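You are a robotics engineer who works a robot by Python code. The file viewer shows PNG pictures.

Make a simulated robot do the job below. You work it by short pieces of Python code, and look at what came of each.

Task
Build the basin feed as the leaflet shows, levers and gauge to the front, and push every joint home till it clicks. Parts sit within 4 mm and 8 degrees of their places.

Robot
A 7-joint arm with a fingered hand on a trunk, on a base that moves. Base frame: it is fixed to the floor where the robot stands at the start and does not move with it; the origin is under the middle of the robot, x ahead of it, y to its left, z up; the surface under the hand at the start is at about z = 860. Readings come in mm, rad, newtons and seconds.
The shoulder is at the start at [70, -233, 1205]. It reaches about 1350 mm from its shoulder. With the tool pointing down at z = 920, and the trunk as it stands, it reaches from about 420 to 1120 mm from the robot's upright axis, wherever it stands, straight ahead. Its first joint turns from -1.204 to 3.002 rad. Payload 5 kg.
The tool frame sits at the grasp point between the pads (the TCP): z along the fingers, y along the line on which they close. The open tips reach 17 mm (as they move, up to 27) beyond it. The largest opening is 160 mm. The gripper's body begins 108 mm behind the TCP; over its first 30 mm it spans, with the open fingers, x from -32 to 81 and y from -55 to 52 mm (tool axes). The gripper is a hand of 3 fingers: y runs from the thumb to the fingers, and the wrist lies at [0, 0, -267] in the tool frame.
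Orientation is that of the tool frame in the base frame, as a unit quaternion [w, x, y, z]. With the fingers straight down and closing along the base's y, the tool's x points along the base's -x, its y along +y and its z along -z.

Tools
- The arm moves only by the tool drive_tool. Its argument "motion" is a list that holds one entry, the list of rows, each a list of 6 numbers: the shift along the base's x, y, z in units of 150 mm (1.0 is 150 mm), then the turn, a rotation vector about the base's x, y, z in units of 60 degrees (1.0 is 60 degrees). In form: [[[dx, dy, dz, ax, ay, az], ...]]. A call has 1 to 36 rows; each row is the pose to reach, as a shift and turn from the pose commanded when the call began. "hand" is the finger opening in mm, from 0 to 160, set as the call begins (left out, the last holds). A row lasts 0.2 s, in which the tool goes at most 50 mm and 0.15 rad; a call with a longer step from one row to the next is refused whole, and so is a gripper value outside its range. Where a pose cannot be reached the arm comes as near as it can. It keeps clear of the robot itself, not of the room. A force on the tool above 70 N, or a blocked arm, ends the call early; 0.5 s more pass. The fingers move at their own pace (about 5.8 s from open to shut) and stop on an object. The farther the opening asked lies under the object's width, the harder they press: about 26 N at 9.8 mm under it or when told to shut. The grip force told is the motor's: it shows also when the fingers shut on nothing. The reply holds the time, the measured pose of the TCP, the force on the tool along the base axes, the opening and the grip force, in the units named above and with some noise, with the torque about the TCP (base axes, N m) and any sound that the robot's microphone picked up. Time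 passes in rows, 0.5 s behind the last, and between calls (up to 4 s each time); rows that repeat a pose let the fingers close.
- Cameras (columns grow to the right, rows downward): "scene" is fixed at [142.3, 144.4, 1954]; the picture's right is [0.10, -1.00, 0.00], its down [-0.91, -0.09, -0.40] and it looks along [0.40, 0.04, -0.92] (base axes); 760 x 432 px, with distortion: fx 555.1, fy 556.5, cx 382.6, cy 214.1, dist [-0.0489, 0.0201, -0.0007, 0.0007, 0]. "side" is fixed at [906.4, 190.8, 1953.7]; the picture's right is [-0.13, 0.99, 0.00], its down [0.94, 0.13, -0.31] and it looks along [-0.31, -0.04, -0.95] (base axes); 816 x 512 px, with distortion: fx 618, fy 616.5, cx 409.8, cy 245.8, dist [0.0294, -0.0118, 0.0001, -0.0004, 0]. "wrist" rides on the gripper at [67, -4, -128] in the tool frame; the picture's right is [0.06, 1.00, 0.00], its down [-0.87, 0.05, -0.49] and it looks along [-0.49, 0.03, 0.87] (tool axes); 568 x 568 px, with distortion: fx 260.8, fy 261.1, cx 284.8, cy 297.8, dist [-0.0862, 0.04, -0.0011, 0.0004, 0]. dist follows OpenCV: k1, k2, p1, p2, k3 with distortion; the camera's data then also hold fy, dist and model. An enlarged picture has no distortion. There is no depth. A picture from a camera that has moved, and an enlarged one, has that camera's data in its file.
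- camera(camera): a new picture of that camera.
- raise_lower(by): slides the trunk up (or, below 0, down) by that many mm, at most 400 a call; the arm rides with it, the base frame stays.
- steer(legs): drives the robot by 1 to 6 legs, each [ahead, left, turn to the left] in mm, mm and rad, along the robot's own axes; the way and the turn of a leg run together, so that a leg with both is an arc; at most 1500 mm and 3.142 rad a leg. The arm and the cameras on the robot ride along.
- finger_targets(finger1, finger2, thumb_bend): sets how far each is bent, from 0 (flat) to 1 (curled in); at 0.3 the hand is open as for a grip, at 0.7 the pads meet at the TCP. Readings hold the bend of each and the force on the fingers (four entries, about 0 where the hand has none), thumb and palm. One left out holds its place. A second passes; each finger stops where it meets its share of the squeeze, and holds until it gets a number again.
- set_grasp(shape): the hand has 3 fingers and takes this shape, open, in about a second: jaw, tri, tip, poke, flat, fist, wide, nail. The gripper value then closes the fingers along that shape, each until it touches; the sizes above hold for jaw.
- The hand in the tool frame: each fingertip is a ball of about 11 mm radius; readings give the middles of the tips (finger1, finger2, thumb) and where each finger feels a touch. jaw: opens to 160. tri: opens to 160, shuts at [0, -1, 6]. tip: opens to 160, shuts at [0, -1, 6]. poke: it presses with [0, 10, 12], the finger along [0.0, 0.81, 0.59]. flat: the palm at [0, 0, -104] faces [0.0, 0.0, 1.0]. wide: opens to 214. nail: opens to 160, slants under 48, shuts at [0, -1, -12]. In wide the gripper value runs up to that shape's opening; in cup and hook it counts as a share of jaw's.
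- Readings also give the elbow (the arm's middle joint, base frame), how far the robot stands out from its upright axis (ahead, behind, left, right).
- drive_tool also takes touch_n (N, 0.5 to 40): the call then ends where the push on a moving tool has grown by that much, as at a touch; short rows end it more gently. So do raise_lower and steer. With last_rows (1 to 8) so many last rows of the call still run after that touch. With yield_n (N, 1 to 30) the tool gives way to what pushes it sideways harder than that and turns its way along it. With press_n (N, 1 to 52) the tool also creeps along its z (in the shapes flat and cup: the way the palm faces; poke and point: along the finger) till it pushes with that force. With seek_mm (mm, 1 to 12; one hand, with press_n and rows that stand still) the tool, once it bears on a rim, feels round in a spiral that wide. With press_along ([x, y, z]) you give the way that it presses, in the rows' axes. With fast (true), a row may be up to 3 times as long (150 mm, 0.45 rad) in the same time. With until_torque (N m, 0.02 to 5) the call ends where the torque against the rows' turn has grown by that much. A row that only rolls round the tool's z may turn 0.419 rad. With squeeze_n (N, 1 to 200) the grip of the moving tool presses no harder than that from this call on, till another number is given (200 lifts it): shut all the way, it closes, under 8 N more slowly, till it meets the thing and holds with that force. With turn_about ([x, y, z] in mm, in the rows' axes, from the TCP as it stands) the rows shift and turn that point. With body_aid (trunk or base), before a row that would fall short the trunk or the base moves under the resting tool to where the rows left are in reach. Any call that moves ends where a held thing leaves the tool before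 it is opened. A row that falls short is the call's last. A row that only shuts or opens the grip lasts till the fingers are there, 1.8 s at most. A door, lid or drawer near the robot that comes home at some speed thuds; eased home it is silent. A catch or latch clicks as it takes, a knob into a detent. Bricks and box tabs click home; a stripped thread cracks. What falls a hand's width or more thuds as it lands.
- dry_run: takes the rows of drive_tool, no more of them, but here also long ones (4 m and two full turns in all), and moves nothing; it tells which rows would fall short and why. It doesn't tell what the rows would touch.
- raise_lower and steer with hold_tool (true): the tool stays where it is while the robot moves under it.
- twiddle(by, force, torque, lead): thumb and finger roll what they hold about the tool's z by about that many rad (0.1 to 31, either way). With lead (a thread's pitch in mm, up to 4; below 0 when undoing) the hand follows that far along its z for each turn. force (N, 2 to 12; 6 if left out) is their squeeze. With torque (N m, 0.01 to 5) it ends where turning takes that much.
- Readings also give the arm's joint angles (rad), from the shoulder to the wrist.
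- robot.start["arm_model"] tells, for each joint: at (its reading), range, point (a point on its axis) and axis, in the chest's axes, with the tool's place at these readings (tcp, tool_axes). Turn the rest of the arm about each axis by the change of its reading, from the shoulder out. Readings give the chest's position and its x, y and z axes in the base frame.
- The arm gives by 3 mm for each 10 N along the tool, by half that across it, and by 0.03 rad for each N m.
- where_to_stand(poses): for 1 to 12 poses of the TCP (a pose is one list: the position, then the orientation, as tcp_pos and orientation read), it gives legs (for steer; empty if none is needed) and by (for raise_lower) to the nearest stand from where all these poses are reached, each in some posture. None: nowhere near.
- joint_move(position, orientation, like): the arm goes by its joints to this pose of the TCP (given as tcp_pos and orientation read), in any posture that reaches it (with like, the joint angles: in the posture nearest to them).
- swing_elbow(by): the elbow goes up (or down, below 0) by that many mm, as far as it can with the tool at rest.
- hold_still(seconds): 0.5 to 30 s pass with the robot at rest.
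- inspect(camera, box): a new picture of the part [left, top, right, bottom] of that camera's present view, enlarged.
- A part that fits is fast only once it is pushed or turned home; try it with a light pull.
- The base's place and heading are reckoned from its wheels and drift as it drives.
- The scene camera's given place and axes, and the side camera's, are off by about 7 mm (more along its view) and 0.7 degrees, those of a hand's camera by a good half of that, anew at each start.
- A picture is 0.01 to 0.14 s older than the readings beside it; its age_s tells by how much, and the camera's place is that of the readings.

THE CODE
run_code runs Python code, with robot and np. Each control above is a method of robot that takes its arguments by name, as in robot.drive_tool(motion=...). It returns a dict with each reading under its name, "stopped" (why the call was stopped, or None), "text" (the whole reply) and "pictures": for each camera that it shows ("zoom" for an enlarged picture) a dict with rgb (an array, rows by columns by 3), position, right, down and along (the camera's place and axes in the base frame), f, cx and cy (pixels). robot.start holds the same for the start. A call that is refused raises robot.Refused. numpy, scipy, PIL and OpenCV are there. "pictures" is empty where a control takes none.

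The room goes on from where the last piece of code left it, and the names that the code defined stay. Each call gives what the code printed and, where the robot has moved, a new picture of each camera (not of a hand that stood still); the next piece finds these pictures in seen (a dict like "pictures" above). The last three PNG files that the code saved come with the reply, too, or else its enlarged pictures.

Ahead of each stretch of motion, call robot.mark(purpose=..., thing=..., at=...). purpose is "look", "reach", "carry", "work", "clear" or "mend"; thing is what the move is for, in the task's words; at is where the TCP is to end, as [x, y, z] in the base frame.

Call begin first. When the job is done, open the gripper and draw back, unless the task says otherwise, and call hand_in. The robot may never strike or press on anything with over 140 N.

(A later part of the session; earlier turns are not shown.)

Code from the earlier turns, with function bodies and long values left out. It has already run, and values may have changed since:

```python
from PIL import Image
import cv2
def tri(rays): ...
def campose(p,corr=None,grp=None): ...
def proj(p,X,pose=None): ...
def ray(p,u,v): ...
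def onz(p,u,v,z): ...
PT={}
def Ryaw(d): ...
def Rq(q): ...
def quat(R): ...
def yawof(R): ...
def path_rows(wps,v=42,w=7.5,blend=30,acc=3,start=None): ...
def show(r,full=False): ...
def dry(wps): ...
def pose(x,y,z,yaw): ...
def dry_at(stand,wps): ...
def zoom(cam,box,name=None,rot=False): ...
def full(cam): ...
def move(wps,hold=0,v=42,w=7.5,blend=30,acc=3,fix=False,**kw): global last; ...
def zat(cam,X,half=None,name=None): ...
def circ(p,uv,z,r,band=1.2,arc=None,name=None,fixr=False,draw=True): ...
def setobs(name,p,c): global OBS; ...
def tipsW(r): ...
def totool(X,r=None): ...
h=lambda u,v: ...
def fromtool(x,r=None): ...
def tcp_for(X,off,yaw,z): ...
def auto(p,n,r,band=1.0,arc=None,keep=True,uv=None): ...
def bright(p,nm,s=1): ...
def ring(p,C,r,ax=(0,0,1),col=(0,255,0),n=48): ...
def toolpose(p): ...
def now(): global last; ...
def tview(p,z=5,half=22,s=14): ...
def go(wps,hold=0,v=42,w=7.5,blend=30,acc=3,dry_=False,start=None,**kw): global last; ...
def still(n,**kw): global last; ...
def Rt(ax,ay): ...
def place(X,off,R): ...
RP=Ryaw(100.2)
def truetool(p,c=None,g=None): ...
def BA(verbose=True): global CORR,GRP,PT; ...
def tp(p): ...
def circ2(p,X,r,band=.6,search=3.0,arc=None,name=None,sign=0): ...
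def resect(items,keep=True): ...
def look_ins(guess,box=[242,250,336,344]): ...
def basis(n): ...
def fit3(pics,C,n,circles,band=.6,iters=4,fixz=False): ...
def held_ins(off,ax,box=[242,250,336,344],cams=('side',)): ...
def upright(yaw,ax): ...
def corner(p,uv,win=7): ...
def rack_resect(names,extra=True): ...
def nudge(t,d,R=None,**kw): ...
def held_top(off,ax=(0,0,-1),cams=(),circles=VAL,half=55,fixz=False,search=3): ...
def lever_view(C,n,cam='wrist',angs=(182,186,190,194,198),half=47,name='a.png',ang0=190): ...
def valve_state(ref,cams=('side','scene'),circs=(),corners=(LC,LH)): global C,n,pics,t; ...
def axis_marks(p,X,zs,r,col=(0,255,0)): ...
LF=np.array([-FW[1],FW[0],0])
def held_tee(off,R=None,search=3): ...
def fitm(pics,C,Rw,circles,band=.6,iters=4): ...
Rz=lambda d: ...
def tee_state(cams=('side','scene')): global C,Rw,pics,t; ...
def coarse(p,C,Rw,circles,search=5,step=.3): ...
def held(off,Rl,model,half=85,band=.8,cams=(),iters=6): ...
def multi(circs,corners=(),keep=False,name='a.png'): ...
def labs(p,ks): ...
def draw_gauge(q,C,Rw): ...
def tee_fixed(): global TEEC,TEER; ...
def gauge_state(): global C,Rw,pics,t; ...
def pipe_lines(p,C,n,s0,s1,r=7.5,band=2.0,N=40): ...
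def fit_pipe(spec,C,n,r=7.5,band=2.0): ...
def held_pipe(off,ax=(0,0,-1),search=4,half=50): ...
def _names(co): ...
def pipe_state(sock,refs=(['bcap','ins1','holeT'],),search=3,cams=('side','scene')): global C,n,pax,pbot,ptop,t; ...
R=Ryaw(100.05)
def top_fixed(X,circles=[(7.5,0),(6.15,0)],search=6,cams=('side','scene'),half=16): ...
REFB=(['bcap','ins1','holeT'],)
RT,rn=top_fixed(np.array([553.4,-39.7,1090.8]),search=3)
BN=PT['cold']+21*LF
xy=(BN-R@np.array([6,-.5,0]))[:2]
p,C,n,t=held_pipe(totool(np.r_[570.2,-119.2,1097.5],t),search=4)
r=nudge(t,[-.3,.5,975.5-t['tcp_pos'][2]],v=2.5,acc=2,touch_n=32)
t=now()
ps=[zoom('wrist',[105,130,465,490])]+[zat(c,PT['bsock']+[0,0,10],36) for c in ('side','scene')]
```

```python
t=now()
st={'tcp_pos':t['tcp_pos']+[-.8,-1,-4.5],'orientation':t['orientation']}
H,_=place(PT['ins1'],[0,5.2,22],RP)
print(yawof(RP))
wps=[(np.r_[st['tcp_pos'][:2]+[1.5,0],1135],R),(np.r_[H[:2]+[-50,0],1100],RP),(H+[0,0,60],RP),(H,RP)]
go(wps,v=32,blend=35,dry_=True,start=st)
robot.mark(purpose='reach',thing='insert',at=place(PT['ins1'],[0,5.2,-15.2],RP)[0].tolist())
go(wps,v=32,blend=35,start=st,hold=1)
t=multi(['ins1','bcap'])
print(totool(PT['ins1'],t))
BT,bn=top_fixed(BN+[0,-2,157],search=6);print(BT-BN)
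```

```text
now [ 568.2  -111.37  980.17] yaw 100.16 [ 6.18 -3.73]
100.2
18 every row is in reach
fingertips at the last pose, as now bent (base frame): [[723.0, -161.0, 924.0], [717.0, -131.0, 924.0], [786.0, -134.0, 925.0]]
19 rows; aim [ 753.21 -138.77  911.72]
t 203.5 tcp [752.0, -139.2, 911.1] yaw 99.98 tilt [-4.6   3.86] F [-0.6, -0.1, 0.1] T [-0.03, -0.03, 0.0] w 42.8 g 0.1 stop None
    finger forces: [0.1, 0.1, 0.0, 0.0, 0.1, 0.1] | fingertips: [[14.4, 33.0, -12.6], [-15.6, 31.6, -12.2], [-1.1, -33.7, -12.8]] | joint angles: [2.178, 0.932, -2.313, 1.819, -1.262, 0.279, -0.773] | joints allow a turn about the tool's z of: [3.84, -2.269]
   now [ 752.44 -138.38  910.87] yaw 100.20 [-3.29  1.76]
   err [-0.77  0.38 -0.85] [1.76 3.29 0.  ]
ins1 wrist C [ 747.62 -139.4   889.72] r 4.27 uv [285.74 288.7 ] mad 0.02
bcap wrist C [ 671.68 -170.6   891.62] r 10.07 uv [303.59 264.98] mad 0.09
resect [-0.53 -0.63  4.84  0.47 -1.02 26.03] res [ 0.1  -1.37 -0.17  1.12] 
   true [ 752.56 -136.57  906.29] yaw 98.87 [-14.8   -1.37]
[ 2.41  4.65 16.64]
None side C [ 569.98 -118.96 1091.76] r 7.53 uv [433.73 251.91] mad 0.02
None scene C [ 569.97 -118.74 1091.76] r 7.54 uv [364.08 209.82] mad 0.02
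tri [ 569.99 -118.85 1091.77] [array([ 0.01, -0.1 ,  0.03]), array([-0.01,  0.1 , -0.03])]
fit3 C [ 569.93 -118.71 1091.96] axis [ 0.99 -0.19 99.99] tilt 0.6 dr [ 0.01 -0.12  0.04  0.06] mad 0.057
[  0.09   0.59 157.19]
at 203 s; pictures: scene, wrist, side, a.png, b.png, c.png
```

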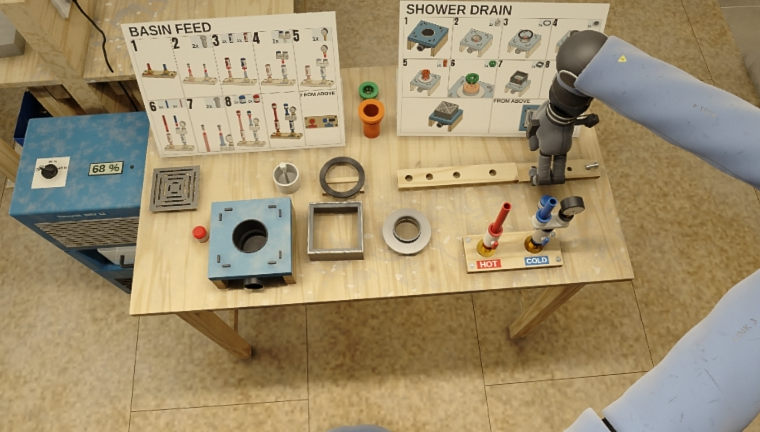

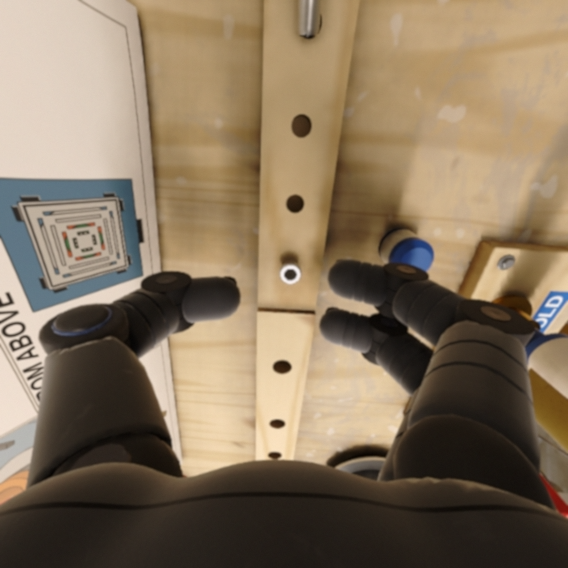

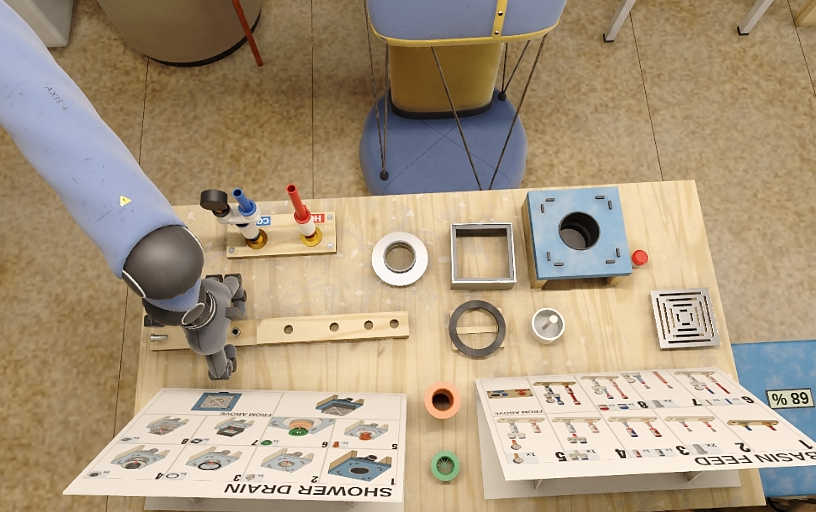

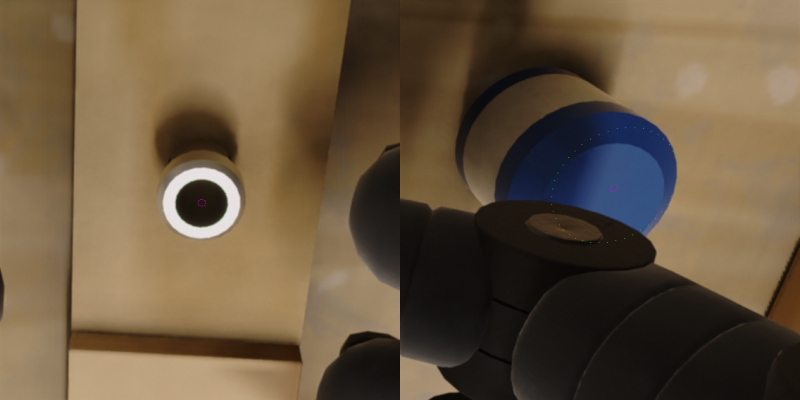

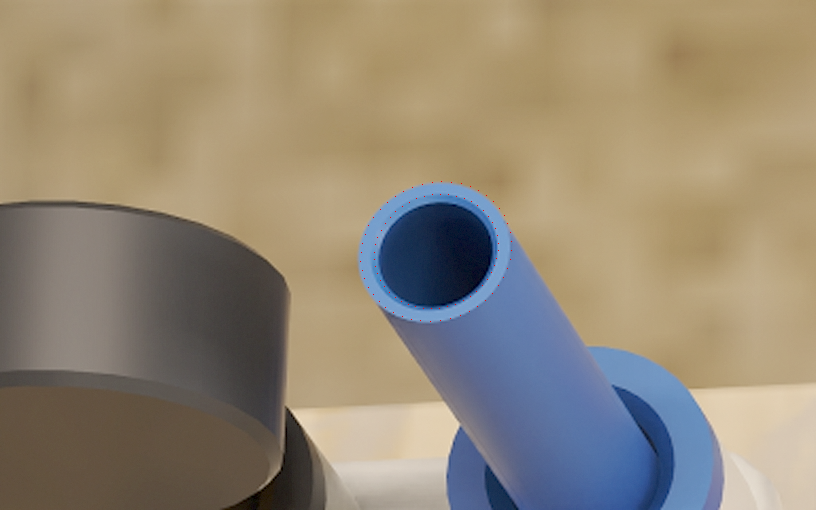

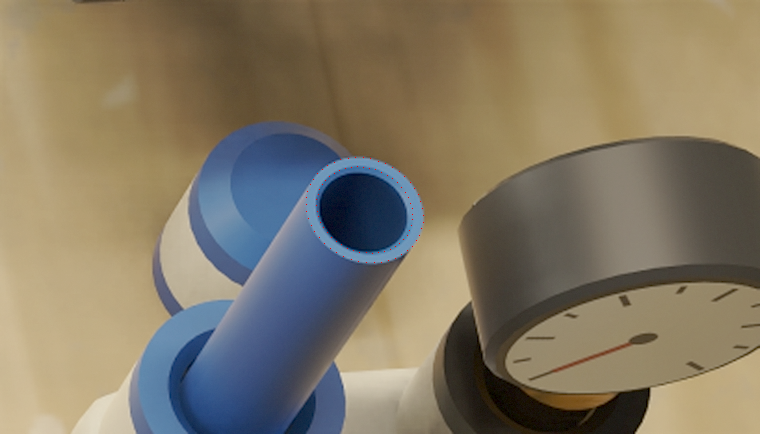

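```python
PT['bpipe2']=BT.copy();PT['rpipe2']=RT.copy()
PT['hol2']=np.r_[PT['ins2'][:2],875.9];PT['hol3']=np.r_[PT['ins3'][:2],875.9];PT['hol4']=np.r_[PT['ins4'][:2],875.9];PT['hol1']=np.r_[PT['ins1'][:2],875.9]
HR={'r':5.8}
t=multi(['ins1',('hol2',HR),('hol3',HR),'holeT'])
print(totool(PT['ins1'],t))
if np.abs(t['tcp_pos']-[752.44,-138.38,910.87]).max()<1.5:
    Gp,_=place(PT['ins1'],[0,5.2,-14.9],RP)
    go([(Gp+[0,0,0],RP)],v=7,acc=2,start=t,hand=17,hold=1)
    t=multi(['ins1',('hol2',HR),('hol3',HR),'holeT'])
    print(totool(PT['ins1'],t))
```

```text
ins1 wrist C [ 747.61 -139.4   889.72] r 4.27 uv [285.76 288.71] mad 0.02
hol2 wrist C [ 755.06 -180.91  875.9 ] r 5.71 uv [283.43 293.63] mad 0.02
hol3 wrist C [ 762.48 -222.34  875.9 ] r 5.71 uv [285.06 287.04] mad 0.02
holeT wrist C [731.71 -50.26 881.1 ] r 8.19 uv [290.37 284.56] mad 0.03
resect [-0.24 -0.26  0.39  0.87 -0.9   1.86] res [-0.17  0.12  0.15  0.13  0.18 -0.06 -0.3  -0.31] 
   true [ 752.84 -138.45  910.34] yaw 100.08 [-3.21  0.89]
[ 0.42  4.83 20.63]
8 rows; aim [ 753.21 -138.77  874.82]
t 205.4 tcp [753.2, -140.3, 875.8] yaw 99.98 tilt [-5.88  2.33] F [0.5, 0.4, -0.4] T [0.01, -0.01, -0.02] w 17.2 g 0.0 stop None
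    finger forces: [0.1, 0.1, 0.0, 0.0, 0.0, 0.1] | fingertips: [[15.0, 19.2, -11.9], [-15.4, 18.8, -11.7], [0.5, -20.6, -13.0]] | joint angles: [2.126, 0.937, -2.314, 1.813, -1.227, 0.241, -0.771] | joints allow a turn about the tool's z of: [3.84, -2.269]
   now [ 753.15 -139.52  875.57] yaw 100.14 [-5.34  1.31]
   err [-0.06 -0.76  0.75] [ 1.31  5.34 -1.07]
ins1 wrist C [ 748.16 -139.03  889.72] r 4.29 uv [278.2  286.88] mad 0.02
hol2 wrist C [ 755.56 -180.63  875.9 ] r 5.72 uv [276.92 294.35] mad 0.02
hol3 wrist C [ 762.91 -222.12  875.9 ] r 5.73 uv [279.14 288.59] mad 0.02
holeT wrist C [732.32 -49.7  881.1 ] r 8.19 uv [286.13 285.76] mad 0.03
resect [ 0.27 -0.38  0.38  1.15 -0.21  0.91] res [ 0.04  0.1   0.22  0.16 -0.05 -0.09 -0.27 -0.29] 
   true [ 752.98 -139.87  874.97] yaw 100.09 [-5.33  0.13]
[ -1.05   4.86 -14.72]
at 205 s; pictures: scene, wrist, side, a.png
```

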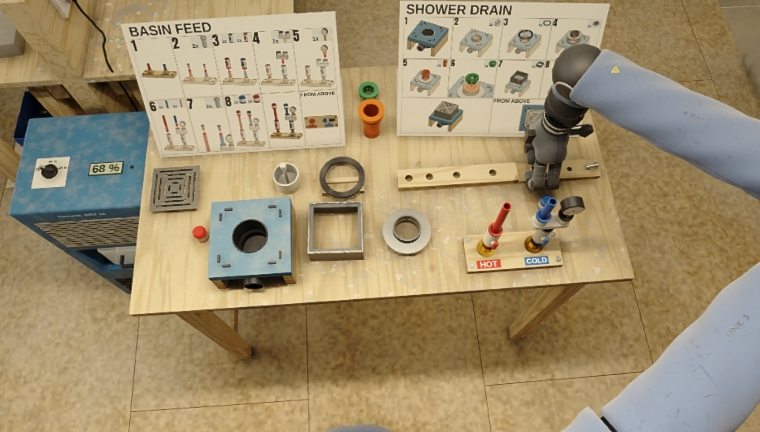

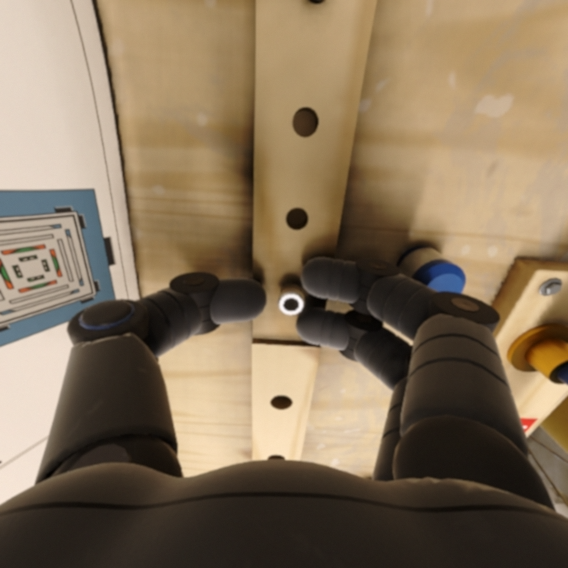

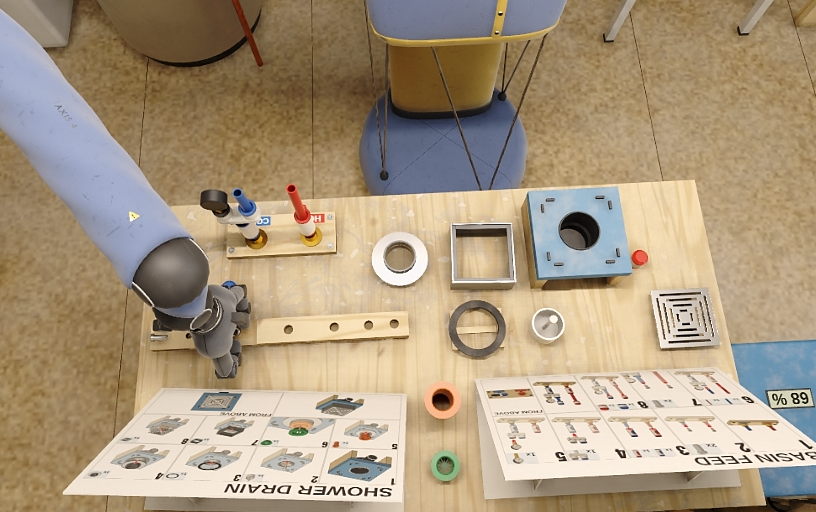

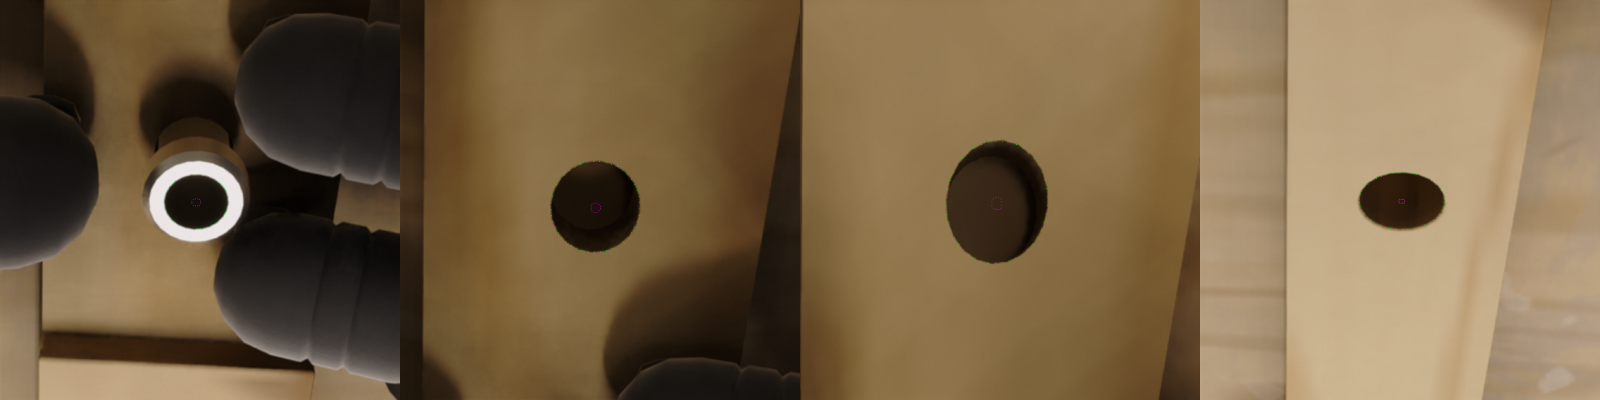

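```python
REFI=(['ins1',('hol2',HR),('hol3',HR),'holeT'],)
nudge(t,[0,1.1,-.6],hand=13)
t=multi(*REFI)
e=totool(PT['ins1'],t);print(e)
if abs(e[0])<.55 and abs(e[1]-5.1)<.7:
    still(2,hand=0,squeeze_n=7)
    pics,C,n,t=held_ins([0,5.2,-16],[0,0,-1],cams=())
    bright(pics[0],'a.png',2)
```

```text
1 rows; aim [ 752.98 -138.77  874.37]
t 206.1 tcp [753.4, -138.3, 874.5] yaw 99.98 tilt [-5.88  2.33] F [0.5, -0.6, -0.6] T [0.0, 0.03, -0.01] w 15.7 g 3.0 stop None
    finger forces: [0.1, 0.1, 0.1, 0.0, 0.0, 0.1] | fingertips: [[15.2, 17.9, -13.4], [-15.0, 17.1, -13.6], [-0.1, -18.1, -13.6]] | joint angles: [2.124, 0.935, -2.313, 1.815, -1.225, 0.239, -0.768] | joints allow a turn about the tool's z of: [3.84, -2.269]
   now [ 753.71 -138.42  875.41] yaw 100.11 [-4.34  3.65]
   err [0.73 0.35 1.03] [ 3.52 -0.99  0.34]
ins1 wrist C [ 748.7  -139.37  889.72] r 4.29 uv [276.54 286.65] mad 0.01
hol2 wrist C [ 756.13 -181.06  875.9 ] r 5.73 uv [275.45 289.43] mad 0.02
hol3 wrist C [ 763.44 -222.57  875.9 ] r 5.73 uv [273.64 281.94] mad 0.02
holeT wrist C [732.85 -49.66 881.1 ] r 8.23 uv [277.14 286.5 ] mad 0.03
resect [0.66 0.17 0.86 2.29 0.23 0.64] res [-0.05  0.25  0.38  0.52 -0.12 -0.28 -0.16 -0.67] 
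   true [ 752.97 -138.33  874.58] yaw 100.08 [-4.29  1.31]
[  0.46   5.1  -15.11]
t 207.4 tcp [753.4, -138.2, 874.6] yaw 99.98 tilt [-5.88  2.33] F [-0.6, -0.2, 0.2] T [0.01, -0.01, 0.0] w 1.1 g 6.9 stop None
    mean force: [-0.32, -0.4, 0.51] | finger forces: [2.8, 3.0, 0.0, 0.0, 3.8, 0.0] | fingertips: [[15.6, 10.2, -12.3], [-15.1, 9.1, -12.6], [-0.1, -11.7, -13.8]] | touch: [[6.9, 6.3, -12.8], [-7.1, 7.3, -11.5], [0.4, -1.7, -13.7]] | joint angles: [2.124, 0.935, -2.313, 1.815, -1.225, 0.241, -0.768] | joints allow a turn about the tool's z of: [3.84, -2.269]
   now [ 753.73 -138.29  875.52] yaw 100.10 [-4.26  3.84]
None wrist C [ 749.16 -139.34  891.53] r 4.25 uv [296.34 325.61] mad 0.01
fit3 C [ 749.15 -139.34  891.54] axis [ -0.69   0.39 100.  ] tilt 0.5 dr [0.01 0.05] mad 0.012
   in tool [  0.15   4.75 -16.  ] [ -0.95   0.97 -99.99]
at 207 s; pictures: scene, wrist, side, a.png
```

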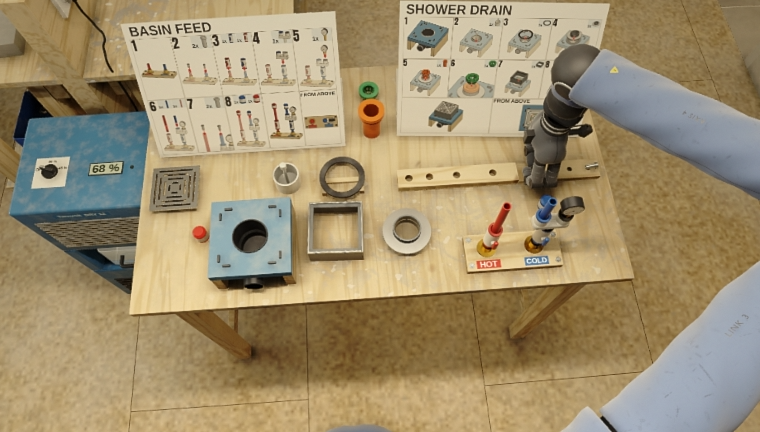

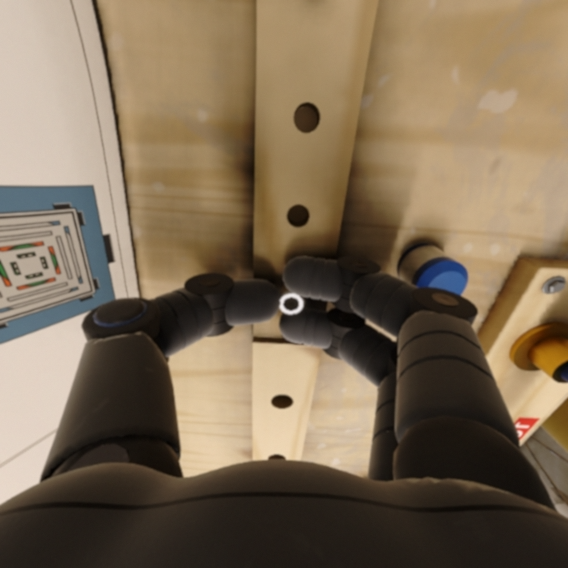

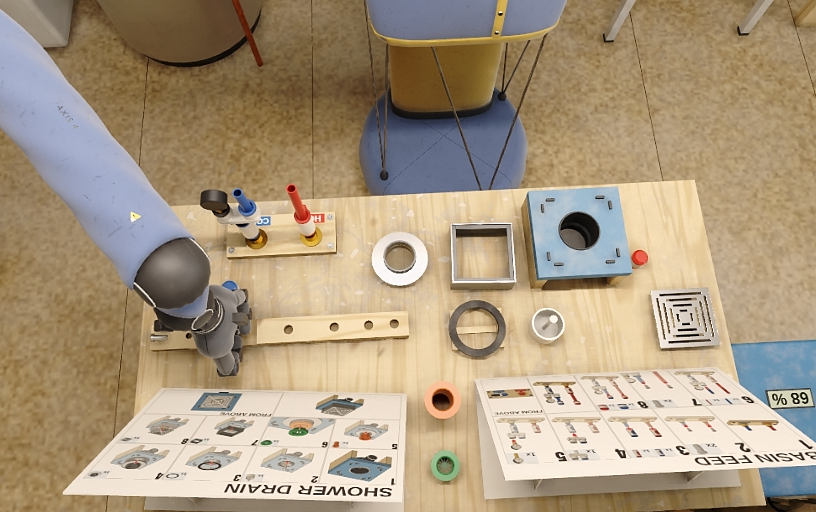

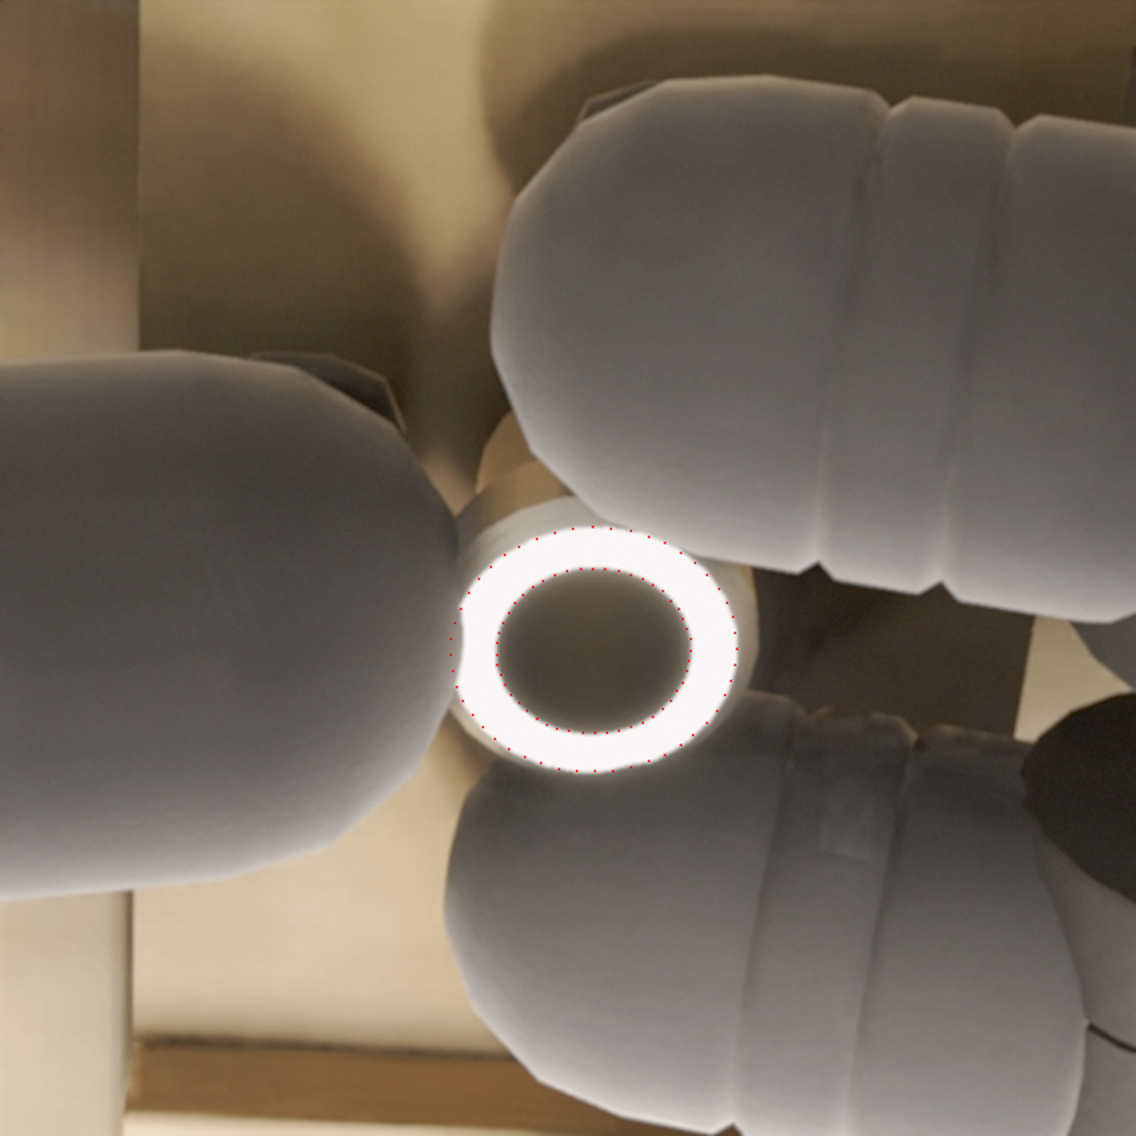

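```python
Rc=Rq(t['orientation']);hoff=totool(C,t);hax=n@Rc;hnose=hoff-28*hax
Ru=upright(100.1,hax);assert abs(yawof(Ru)-100)<1
H,_=place(PT['bpipe2']+[0,0,7],hnose,Ru)
p0=t['tcp_pos']
wps=[(p0+[0,0,50],Rc),(np.array([668,-127,1116.]),Ru),(H+[0,0,12],Ru),(H,Ru)]
go(wps,v=11,blend=35,dry_=True,start=t)
robot.mark(purpose='carry',thing='insert',at=(H-[0,0,20]).tolist())
go(wps,v=11,blend=35,start=t)
REFC=(['bcap',('hol2',HR),'holeT'],)
def ins_state(top,refs):
    global t,C,n,hoff,hax,hnose
    t=multi(*refs)
    pics,C,n,t=held_ins(hoff,hax,cams=('side','scene'))
    hoff=totool(C,t);hax=n@Rq(t['orientation']);hnose=hoff-28*hax
    print('nose-top',C-28*n-top,'head-top',C-top)
    for q,nm in zip(pics,'abc'):
        ring(q,top,7.5,col=(0,255,255));ring(q,C-28*n,4.5,n);bright(q,nm+'.png',2 if nm=='a' else 1)
ins_state(PT['bpipe2'],REFC)
```

```text
35 every row is in reach
fingertips at the last pose, as now bent (base frame): [[566.0, -135.0, 1123.0], [562.0, -105.0, 1123.0], [585.0, -116.0, 1125.0]]
35 rows; aim [ 574.39 -117.6  1110.91]
t 214.8 tcp [574.7, -118.2, 1110.8] yaw 100.14 tilt [-13.05   3.1 ] F [-0.1, 0.1, -0.6] T [0.0, -0.04, -0.03] w 1.0 g 6.5 stop None
    finger forces: [3.1, 3.0, 0.0, 0.0, 3.8, 0.1] | fingertips: [[14.7, 9.2, -11.7], [-15.1, 9.1, -12.6], [-0.1, -11.7, -13.8]] | touch: [[7.3, 6.6, -12.3], [-7.0, 6.3, -12.3], [0.8, -1.9, -14.5]] | joint angles: [2.683, 0.995, -2.356, 2.183, -1.452, 0.559, -0.578] | joints allow a turn about the tool's z of: [3.491, -2.443]
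   now [ 574.13 -118.15 1111.02] yaw 100.12 [-11.94   3.43]
   err [-0.27 -0.55  0.11] [-4.27  0.74  0.41]
bcap wrist C [ 673.04 -167.62  891.62] r 10.03 uv [286.49 290.07] mad 0.01
hol2 wrist C [ 755.32 -180.92  875.9 ] r 5.65 uv [279.18 281.55] mad 0.02
holeT wrist C [732.57 -50.74 881.1 ] r 8.15 uv [287.56 289.24] mad 0.03
resect [ 0.   -0.03 -0.02  0.4   0.13 -0.16] res [-0.05  0.2  -0.19 -0.14  0.29 -0.08] 
   true [ 574.13 -118.24 1110.99] yaw 100.13 [-11.88   3.04]
None wrist C [ 569.25 -119.22 1127.04] r 4.26 uv [300.84 327.2 ] mad 0.02
fit3 C [ 569.25 -119.22 1127.04] axis [-1.55  0.29 99.99] tilt 0.9 dr [0.02 0.06] mad 0.014
   in tool [  0.03   5.15 -16.  ] [ -1.06   2.59 -99.96]
nose-top [-0.24 -0.59  7.09] head-top [-0.67 -0.51 35.09]
at 215 s; pictures: scene, wrist, side, a.png, b.png, c.png
```

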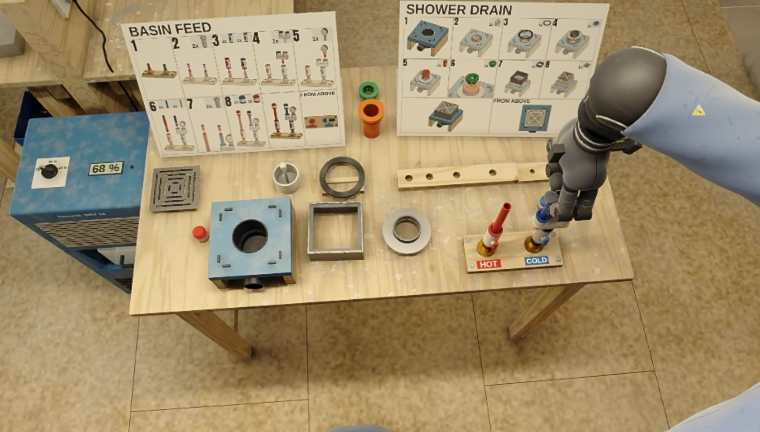

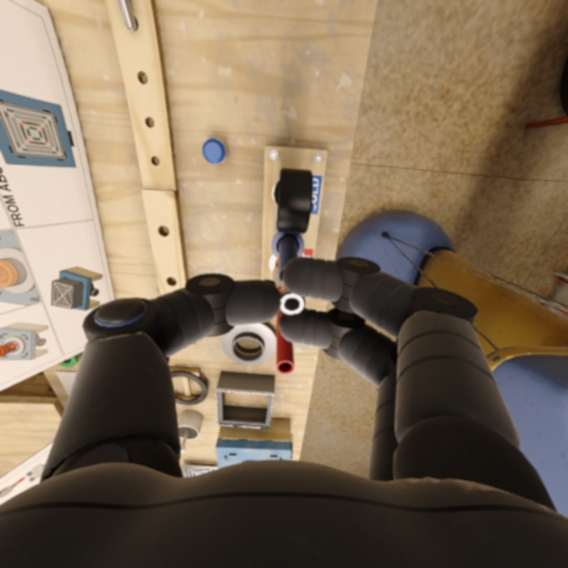

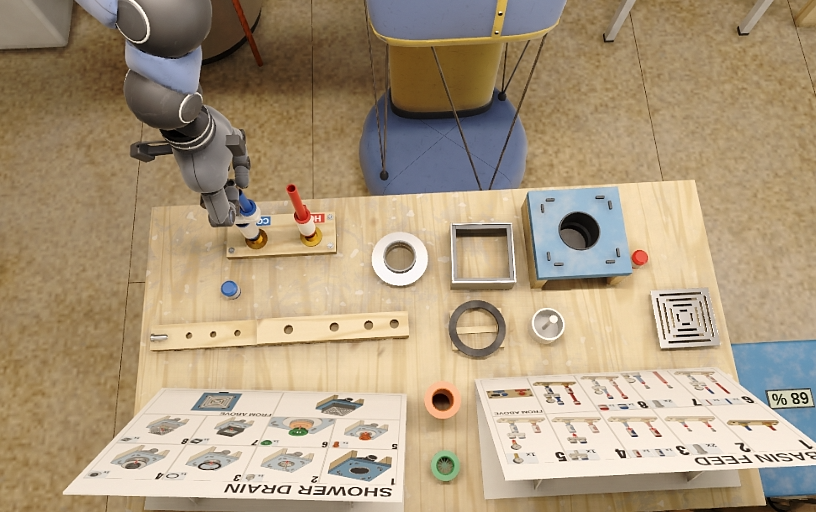

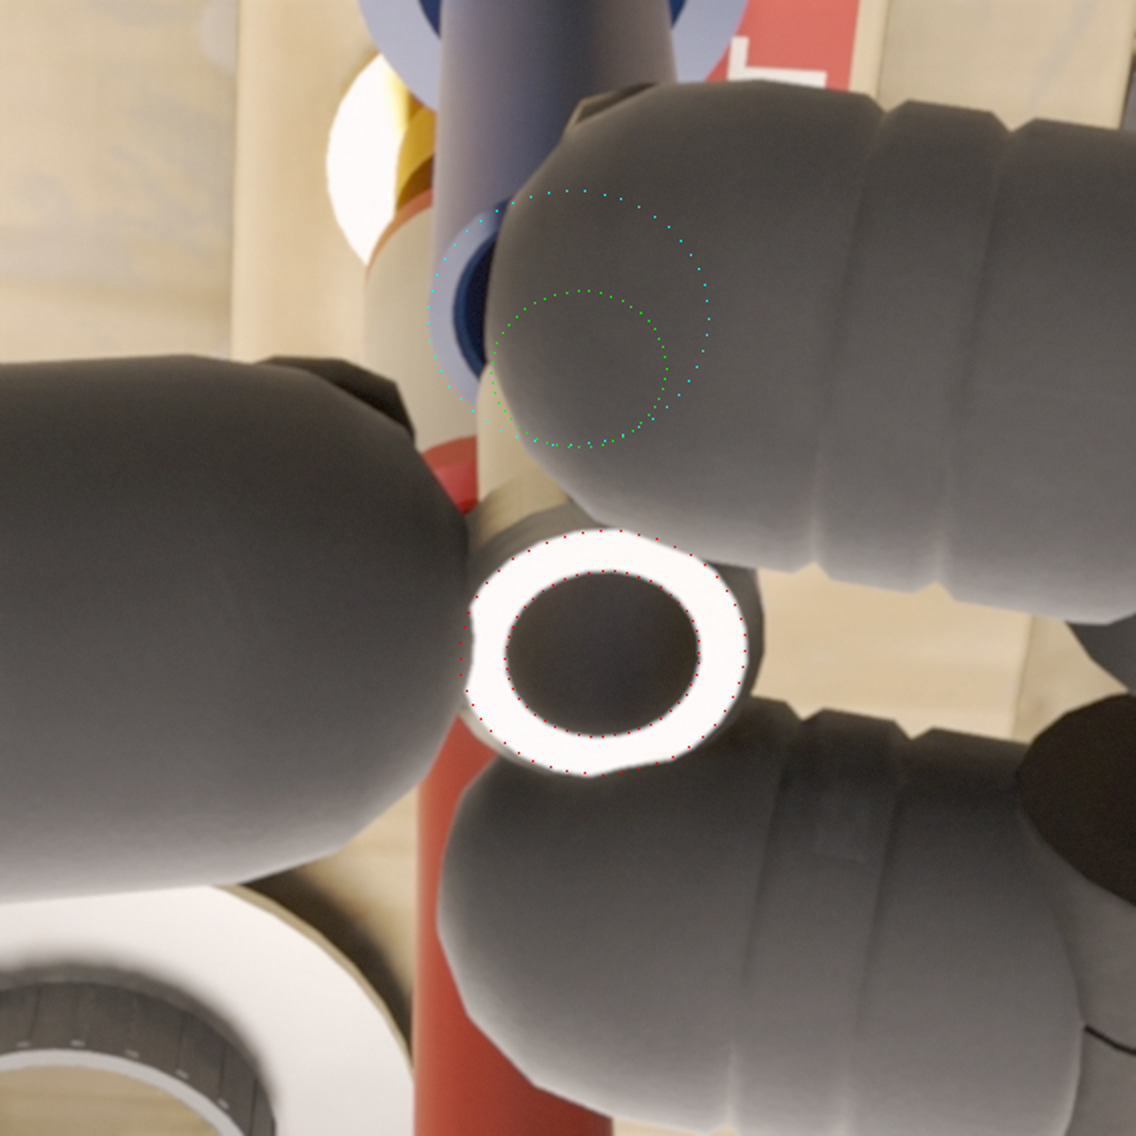

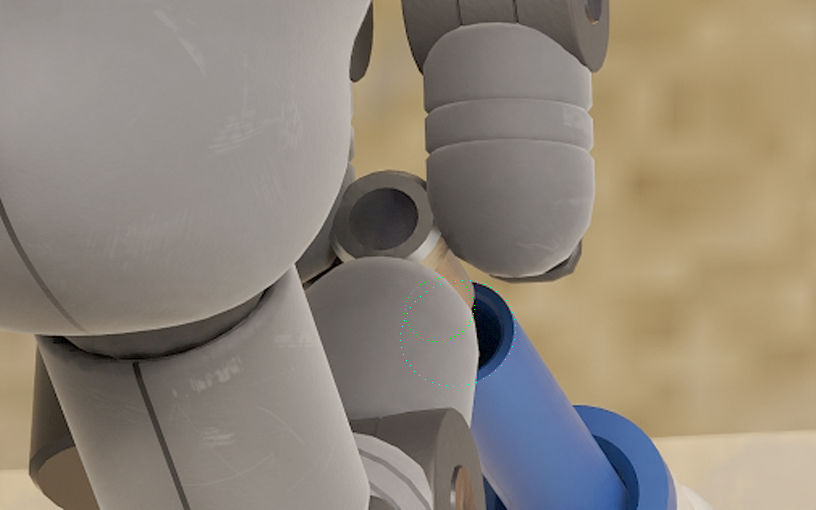

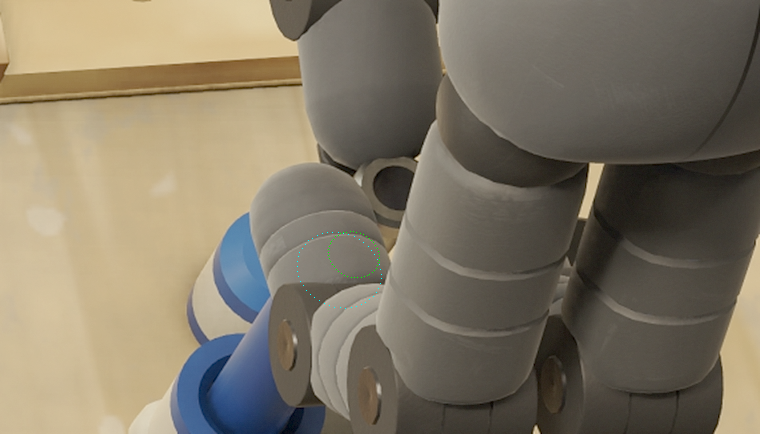

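```python
nudge(t,[-.1,.4,-9],v=3,touch_n=3)
ins_state(PT['bpipe2'],REFC)
e=C-28*n-PT['bpipe2']
if np.hypot(*e[:2])<1.3 and abs(n[2])>.998:
    e2=C-PT['bpipe2']
    nudge(t,[-.6*e2[0]-.2,-.6*e2[1],-11-e[2]],v=3,touch_n=3)
    ins_state(PT['bpipe2'],REFC)
```

```text
4 rows; aim [ 574.03 -117.84 1101.99]
t 216.1 tcp [574.4, -117.2, 1101.4] yaw 100.14 tilt [-13.05   3.1 ] F [-0.5, 0.2, 0.0] T [0.01, 0.02, 0.03] w 1.0 g 7.2 stop None
    finger forces: [3.1, 3.1, 0.0, 0.1, 3.8, 0.1] | fingertips: [[14.7, 9.2, -11.7], [-15.1, 9.1, -12.6], [-0.1, -11.7, -13.8]] | touch: [[6.3, 7.5, -12.1], [-6.9, 6.6, -12.7], [0.0, -2.7, -13.9]] | joint angles: [2.67, 1.0, -2.356, 2.192, -1.445, 0.545, -0.569] | joints allow a turn about the tool's z of: [3.491, -2.443]
   now [ 574.67 -118.08 1101.61] yaw 100.15 [-12.12   3.27]
   err [ 0.64 -0.24 -0.38] [0.24 0.24 0.34]
bcap wrist C [ 674.31 -168.    891.62] r 10.01 uv [283.85 286.62] mad 0.02
hol2 wrist C [ 756.45 -181.19  875.9 ] r 5.65 uv [277.77 279.38] mad 0.02
holeT wrist C [733.61 -51.26 881.1 ] r 8.14 uv [286.75 285.42] mad 0.04
resect [ 0.93  0.5  -0.12 -0.3   0.5   0.43] res [ 0.38  0.44 -0.28 -0.45  0.1   0.16] 
   true [ 573.6  -117.91 1102.  ] yaw 100.15 [-12.82   3.41]
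None wrist C [ 568.74 -118.9  1118.06] r 4.25 uv [300.84 327.23] mad 0.02
fit3 C [ 568.74 -118.9  1118.06] axis [-1.5   0.24 99.99] tilt 0.9 dr [0.01 0.06] mad 0.012
   in tool [  0.03   5.15 -16.  ] [ -1.06   2.63 -99.96]
nose-top [-0.77 -0.26 -1.89] head-top [-1.19 -0.19 26.11]
4 rows; aim [ 574.11 -117.8  1092.89]
t 217.2 tcp [575.2, -117.3, 1094.5] yaw 100.14 tilt [-13.05   3.1 ] F [0.3, -0.3, 1.2] T [0.01, 0.0, 0.03] w 1.0 g 6.7 stop None
    finger forces: [3.3, 3.0, 0.0, 0.0, 3.9, 0.0] | fingertips: [[14.7, 9.2, -11.7], [-15.1, 9.1, -12.6], [-0.1, -11.7, -13.8]] | touch: [[7.2, 6.9, -12.4], [-7.4, 7.0, -13.5], [0.0, -2.4, -13.6]] | joint angles: [2.655, 1.002, -2.358, 2.196, -1.436, 0.531, -0.562] | joints allow a turn about the tool's z of: [3.491, -2.443]
   now [ 574.79 -118.37 1094.23] yaw 100.06 [-11.2    3.88]
   err [ 0.68 -0.58  1.34] [ 0.45 -1.62 -1.52]
bcap wrist C [ 673.01 -169.02  891.62] r 10.03 uv [288.2 279.5] mad 0.02
hol2 wrist C [ 755.24 -182.35  875.9 ] r 5.66 uv [279.34 273.16] mad 0.02
holeT wrist C [732.62 -52.18 881.1 ] r 8.15 uv [291.82 282.  ] mad 0.04
resect [-0.2   0.79  0.38 -0.58  0.19 -0.94] res [-0.13  0.46 -0.34 -0.13  0.55 -0.16] 
   true [ 574.74 -117.4  1094.34] yaw 100.11 [-11.05   4.52]
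None wrist C [ 569.85 -118.36 1110.39] r 4.24 uv [300.79 327.66] mad 0.03
fit3 C [ 569.84 -118.36 1110.4 ] axis [-1.2   1.84 99.98] tilt 1.3 dr [0.02 0.07] mad 0.015
   in tool [ -0.02   5.15 -16.01] [ -2.66   1.87 -99.95]
nose-top [ 0.25 -0.17 -9.55] head-top [-0.08  0.35 18.44]
at 217 s; pictures: scene, wrist, side, a.png, b.png, c.png
```

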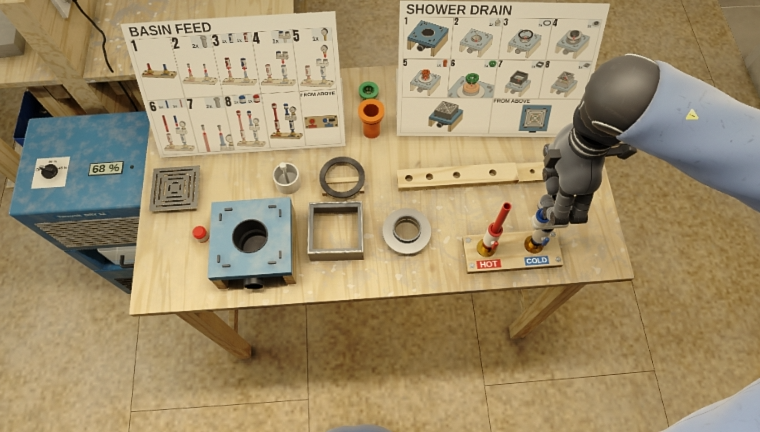

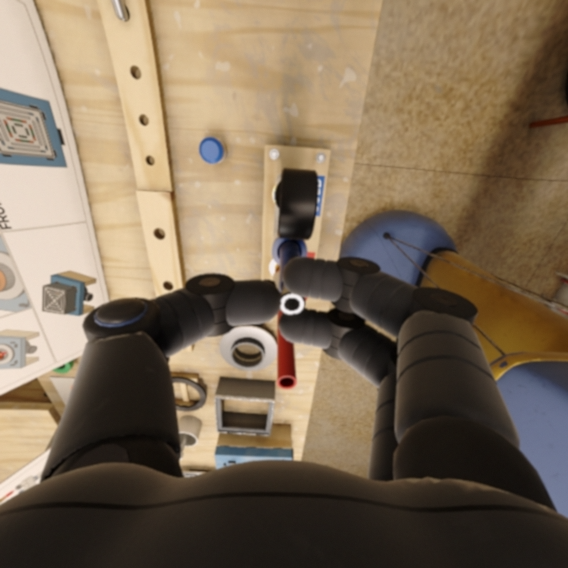

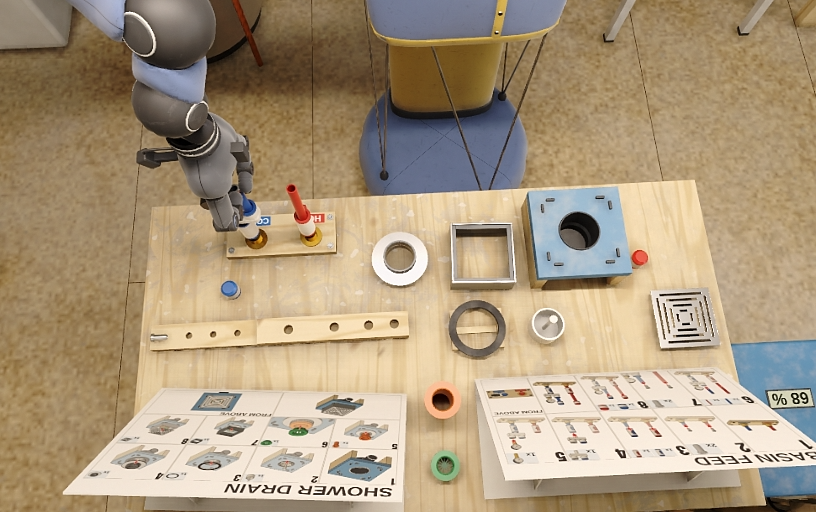

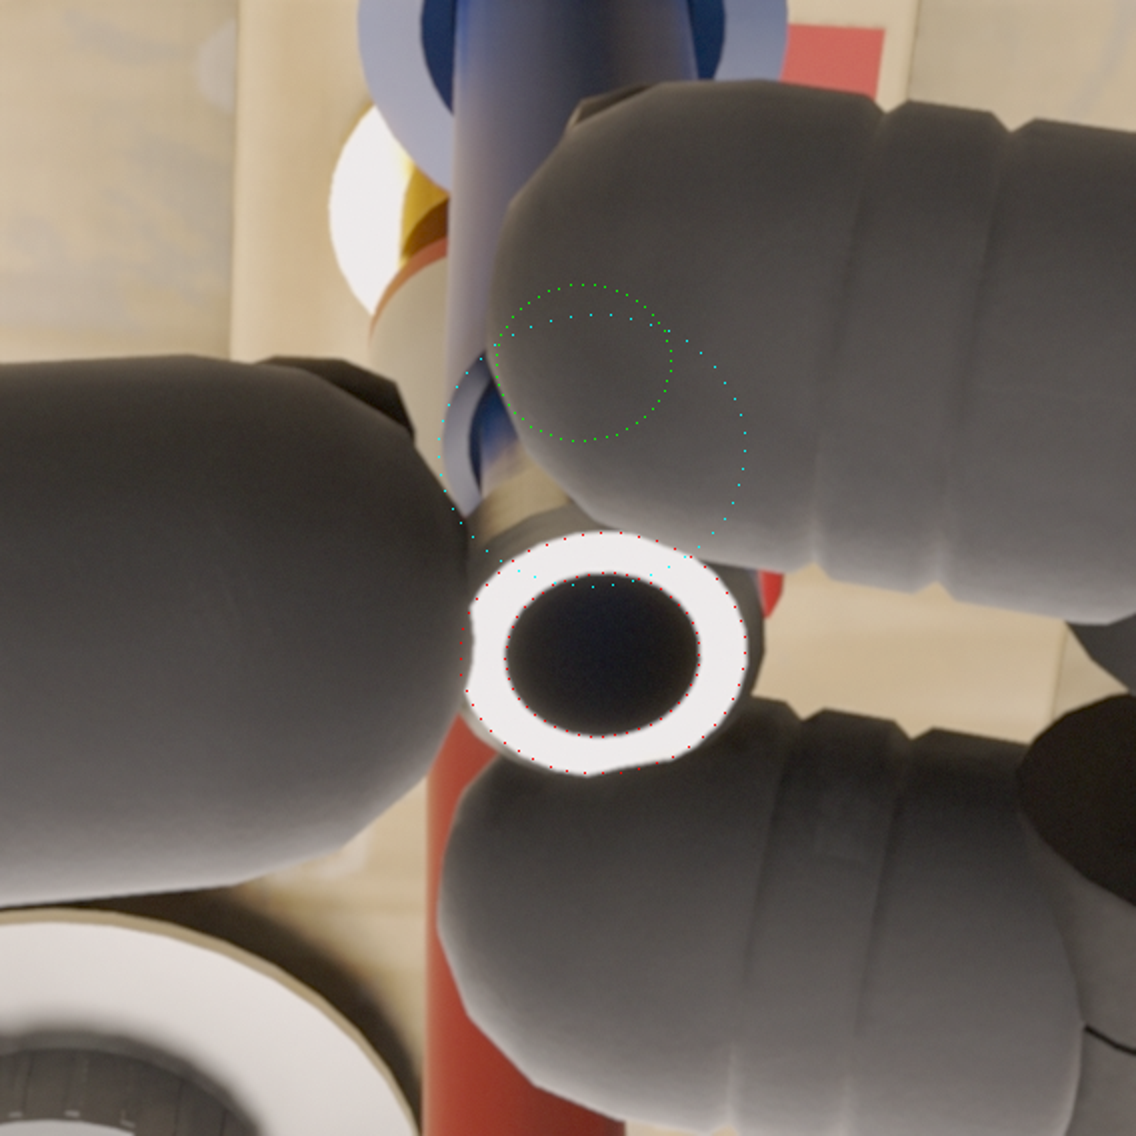

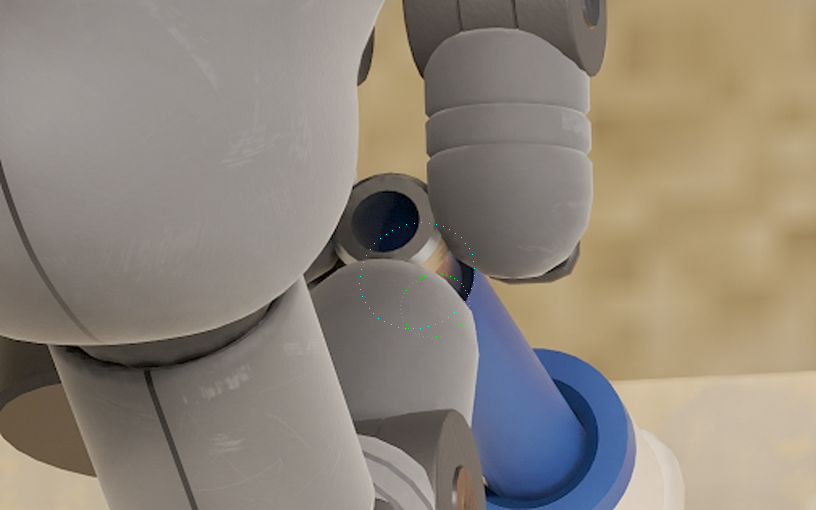

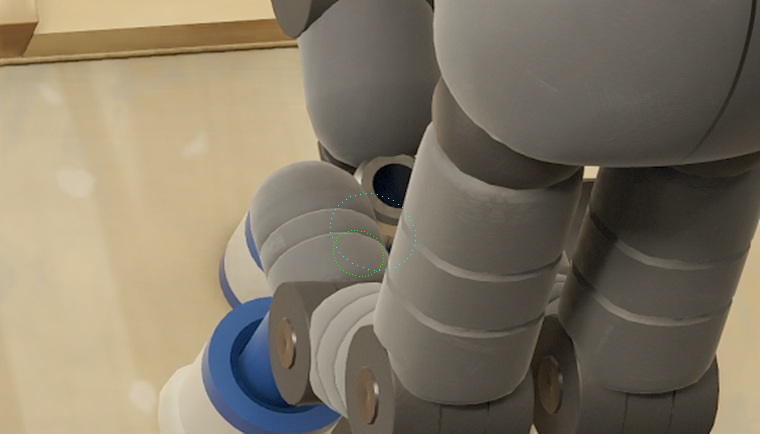

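```python
robot.mark(purpose='clear',thing='insert',at=t['tcp_pos'].tolist())
still(1,hand=19)
t=multi(*REFC)
pics,C,n,t=held_ins(totool(PT['bpipe2']+[0,0,5],t),hax,cams=('side',))
print(C-PT['bpipe2'])
ring(pics[1],C,6.2,n)
Image.fromarray(np.hstack([cv2.resize(pics[0]['ov'],(510,510)),pics[1]['ov'][:510]])).save('a.png')
FX=PT['hol4']+[2,-12,6]
qs=[zat(c,FX,20) for c in ('side','scene')]
for q,nm in zip(qs,'bc'): ring(q,PT['hol4'],5.7);bright(q,nm+'.png',2)
```

```text
t 218.2 tcp [575.3, -117.4, 1094.2] yaw 100.14 tilt [-13.05   3.1 ] F [-0.1, -0.9, -0.3] T [0.01, 0.02, 0.0] w 18.2 g 0.0 stop None
    mean force: [-0.16, -0.16, -0.13] | finger forces: [0.1, 0.0, 0.0, 0.0, 0.1, 0.1] | fingertips: [[14.8, 21.0, -10.8], [-15.0, 20.0, -12.2], [-0.3, -21.8, -12.4]] | joint angles: [2.655, 1.002, -2.358, 2.196, -1.436, 0.531, -0.562] | joints allow a turn about the tool's z of: [3.491, -2.443]
   now [ 574.88 -118.44 1093.95] yaw 100.08 [-11.1    4.17]
bcap wrist C [ 673.16 -169.09  891.62] r 10.02 uv [287.76 278.99] mad 0.02
hol2 wrist C [ 755.45 -182.42  875.9 ] r 5.66 uv [278.29 272.17] mad 0.02
holeT wrist C [732.81 -52.16 881.1 ] r 8.16 uv [291.02 282.12] mad 0.04
resect [-0.17  0.77  0.56 -0.66  0.32 -0.84] res [-0.13  0.48 -0.32 -0.08  0.54 -0.24] 
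   true [ 574.76 -117.41 1093.9 ] yaw 100.13 [-11.13   4.84]
None wrist C [ 569.76 -119.93 1096.96] r 4.27 uv [302.13 242.52] mad 0.01
fit3 C [ 569.76 -119.92 1096.96] axis [ -0.07   0.26 100.  ] tilt 0.2 dr [0.02 0.08] mad 0.010
   in tool [ 1.58  5.39 -3.01] [ -0.94   1.04 -99.99]
[-0.16 -1.21  5.  ]
at 218 s; pictures: scene, wrist, side, a.png, b.png, c.png
```

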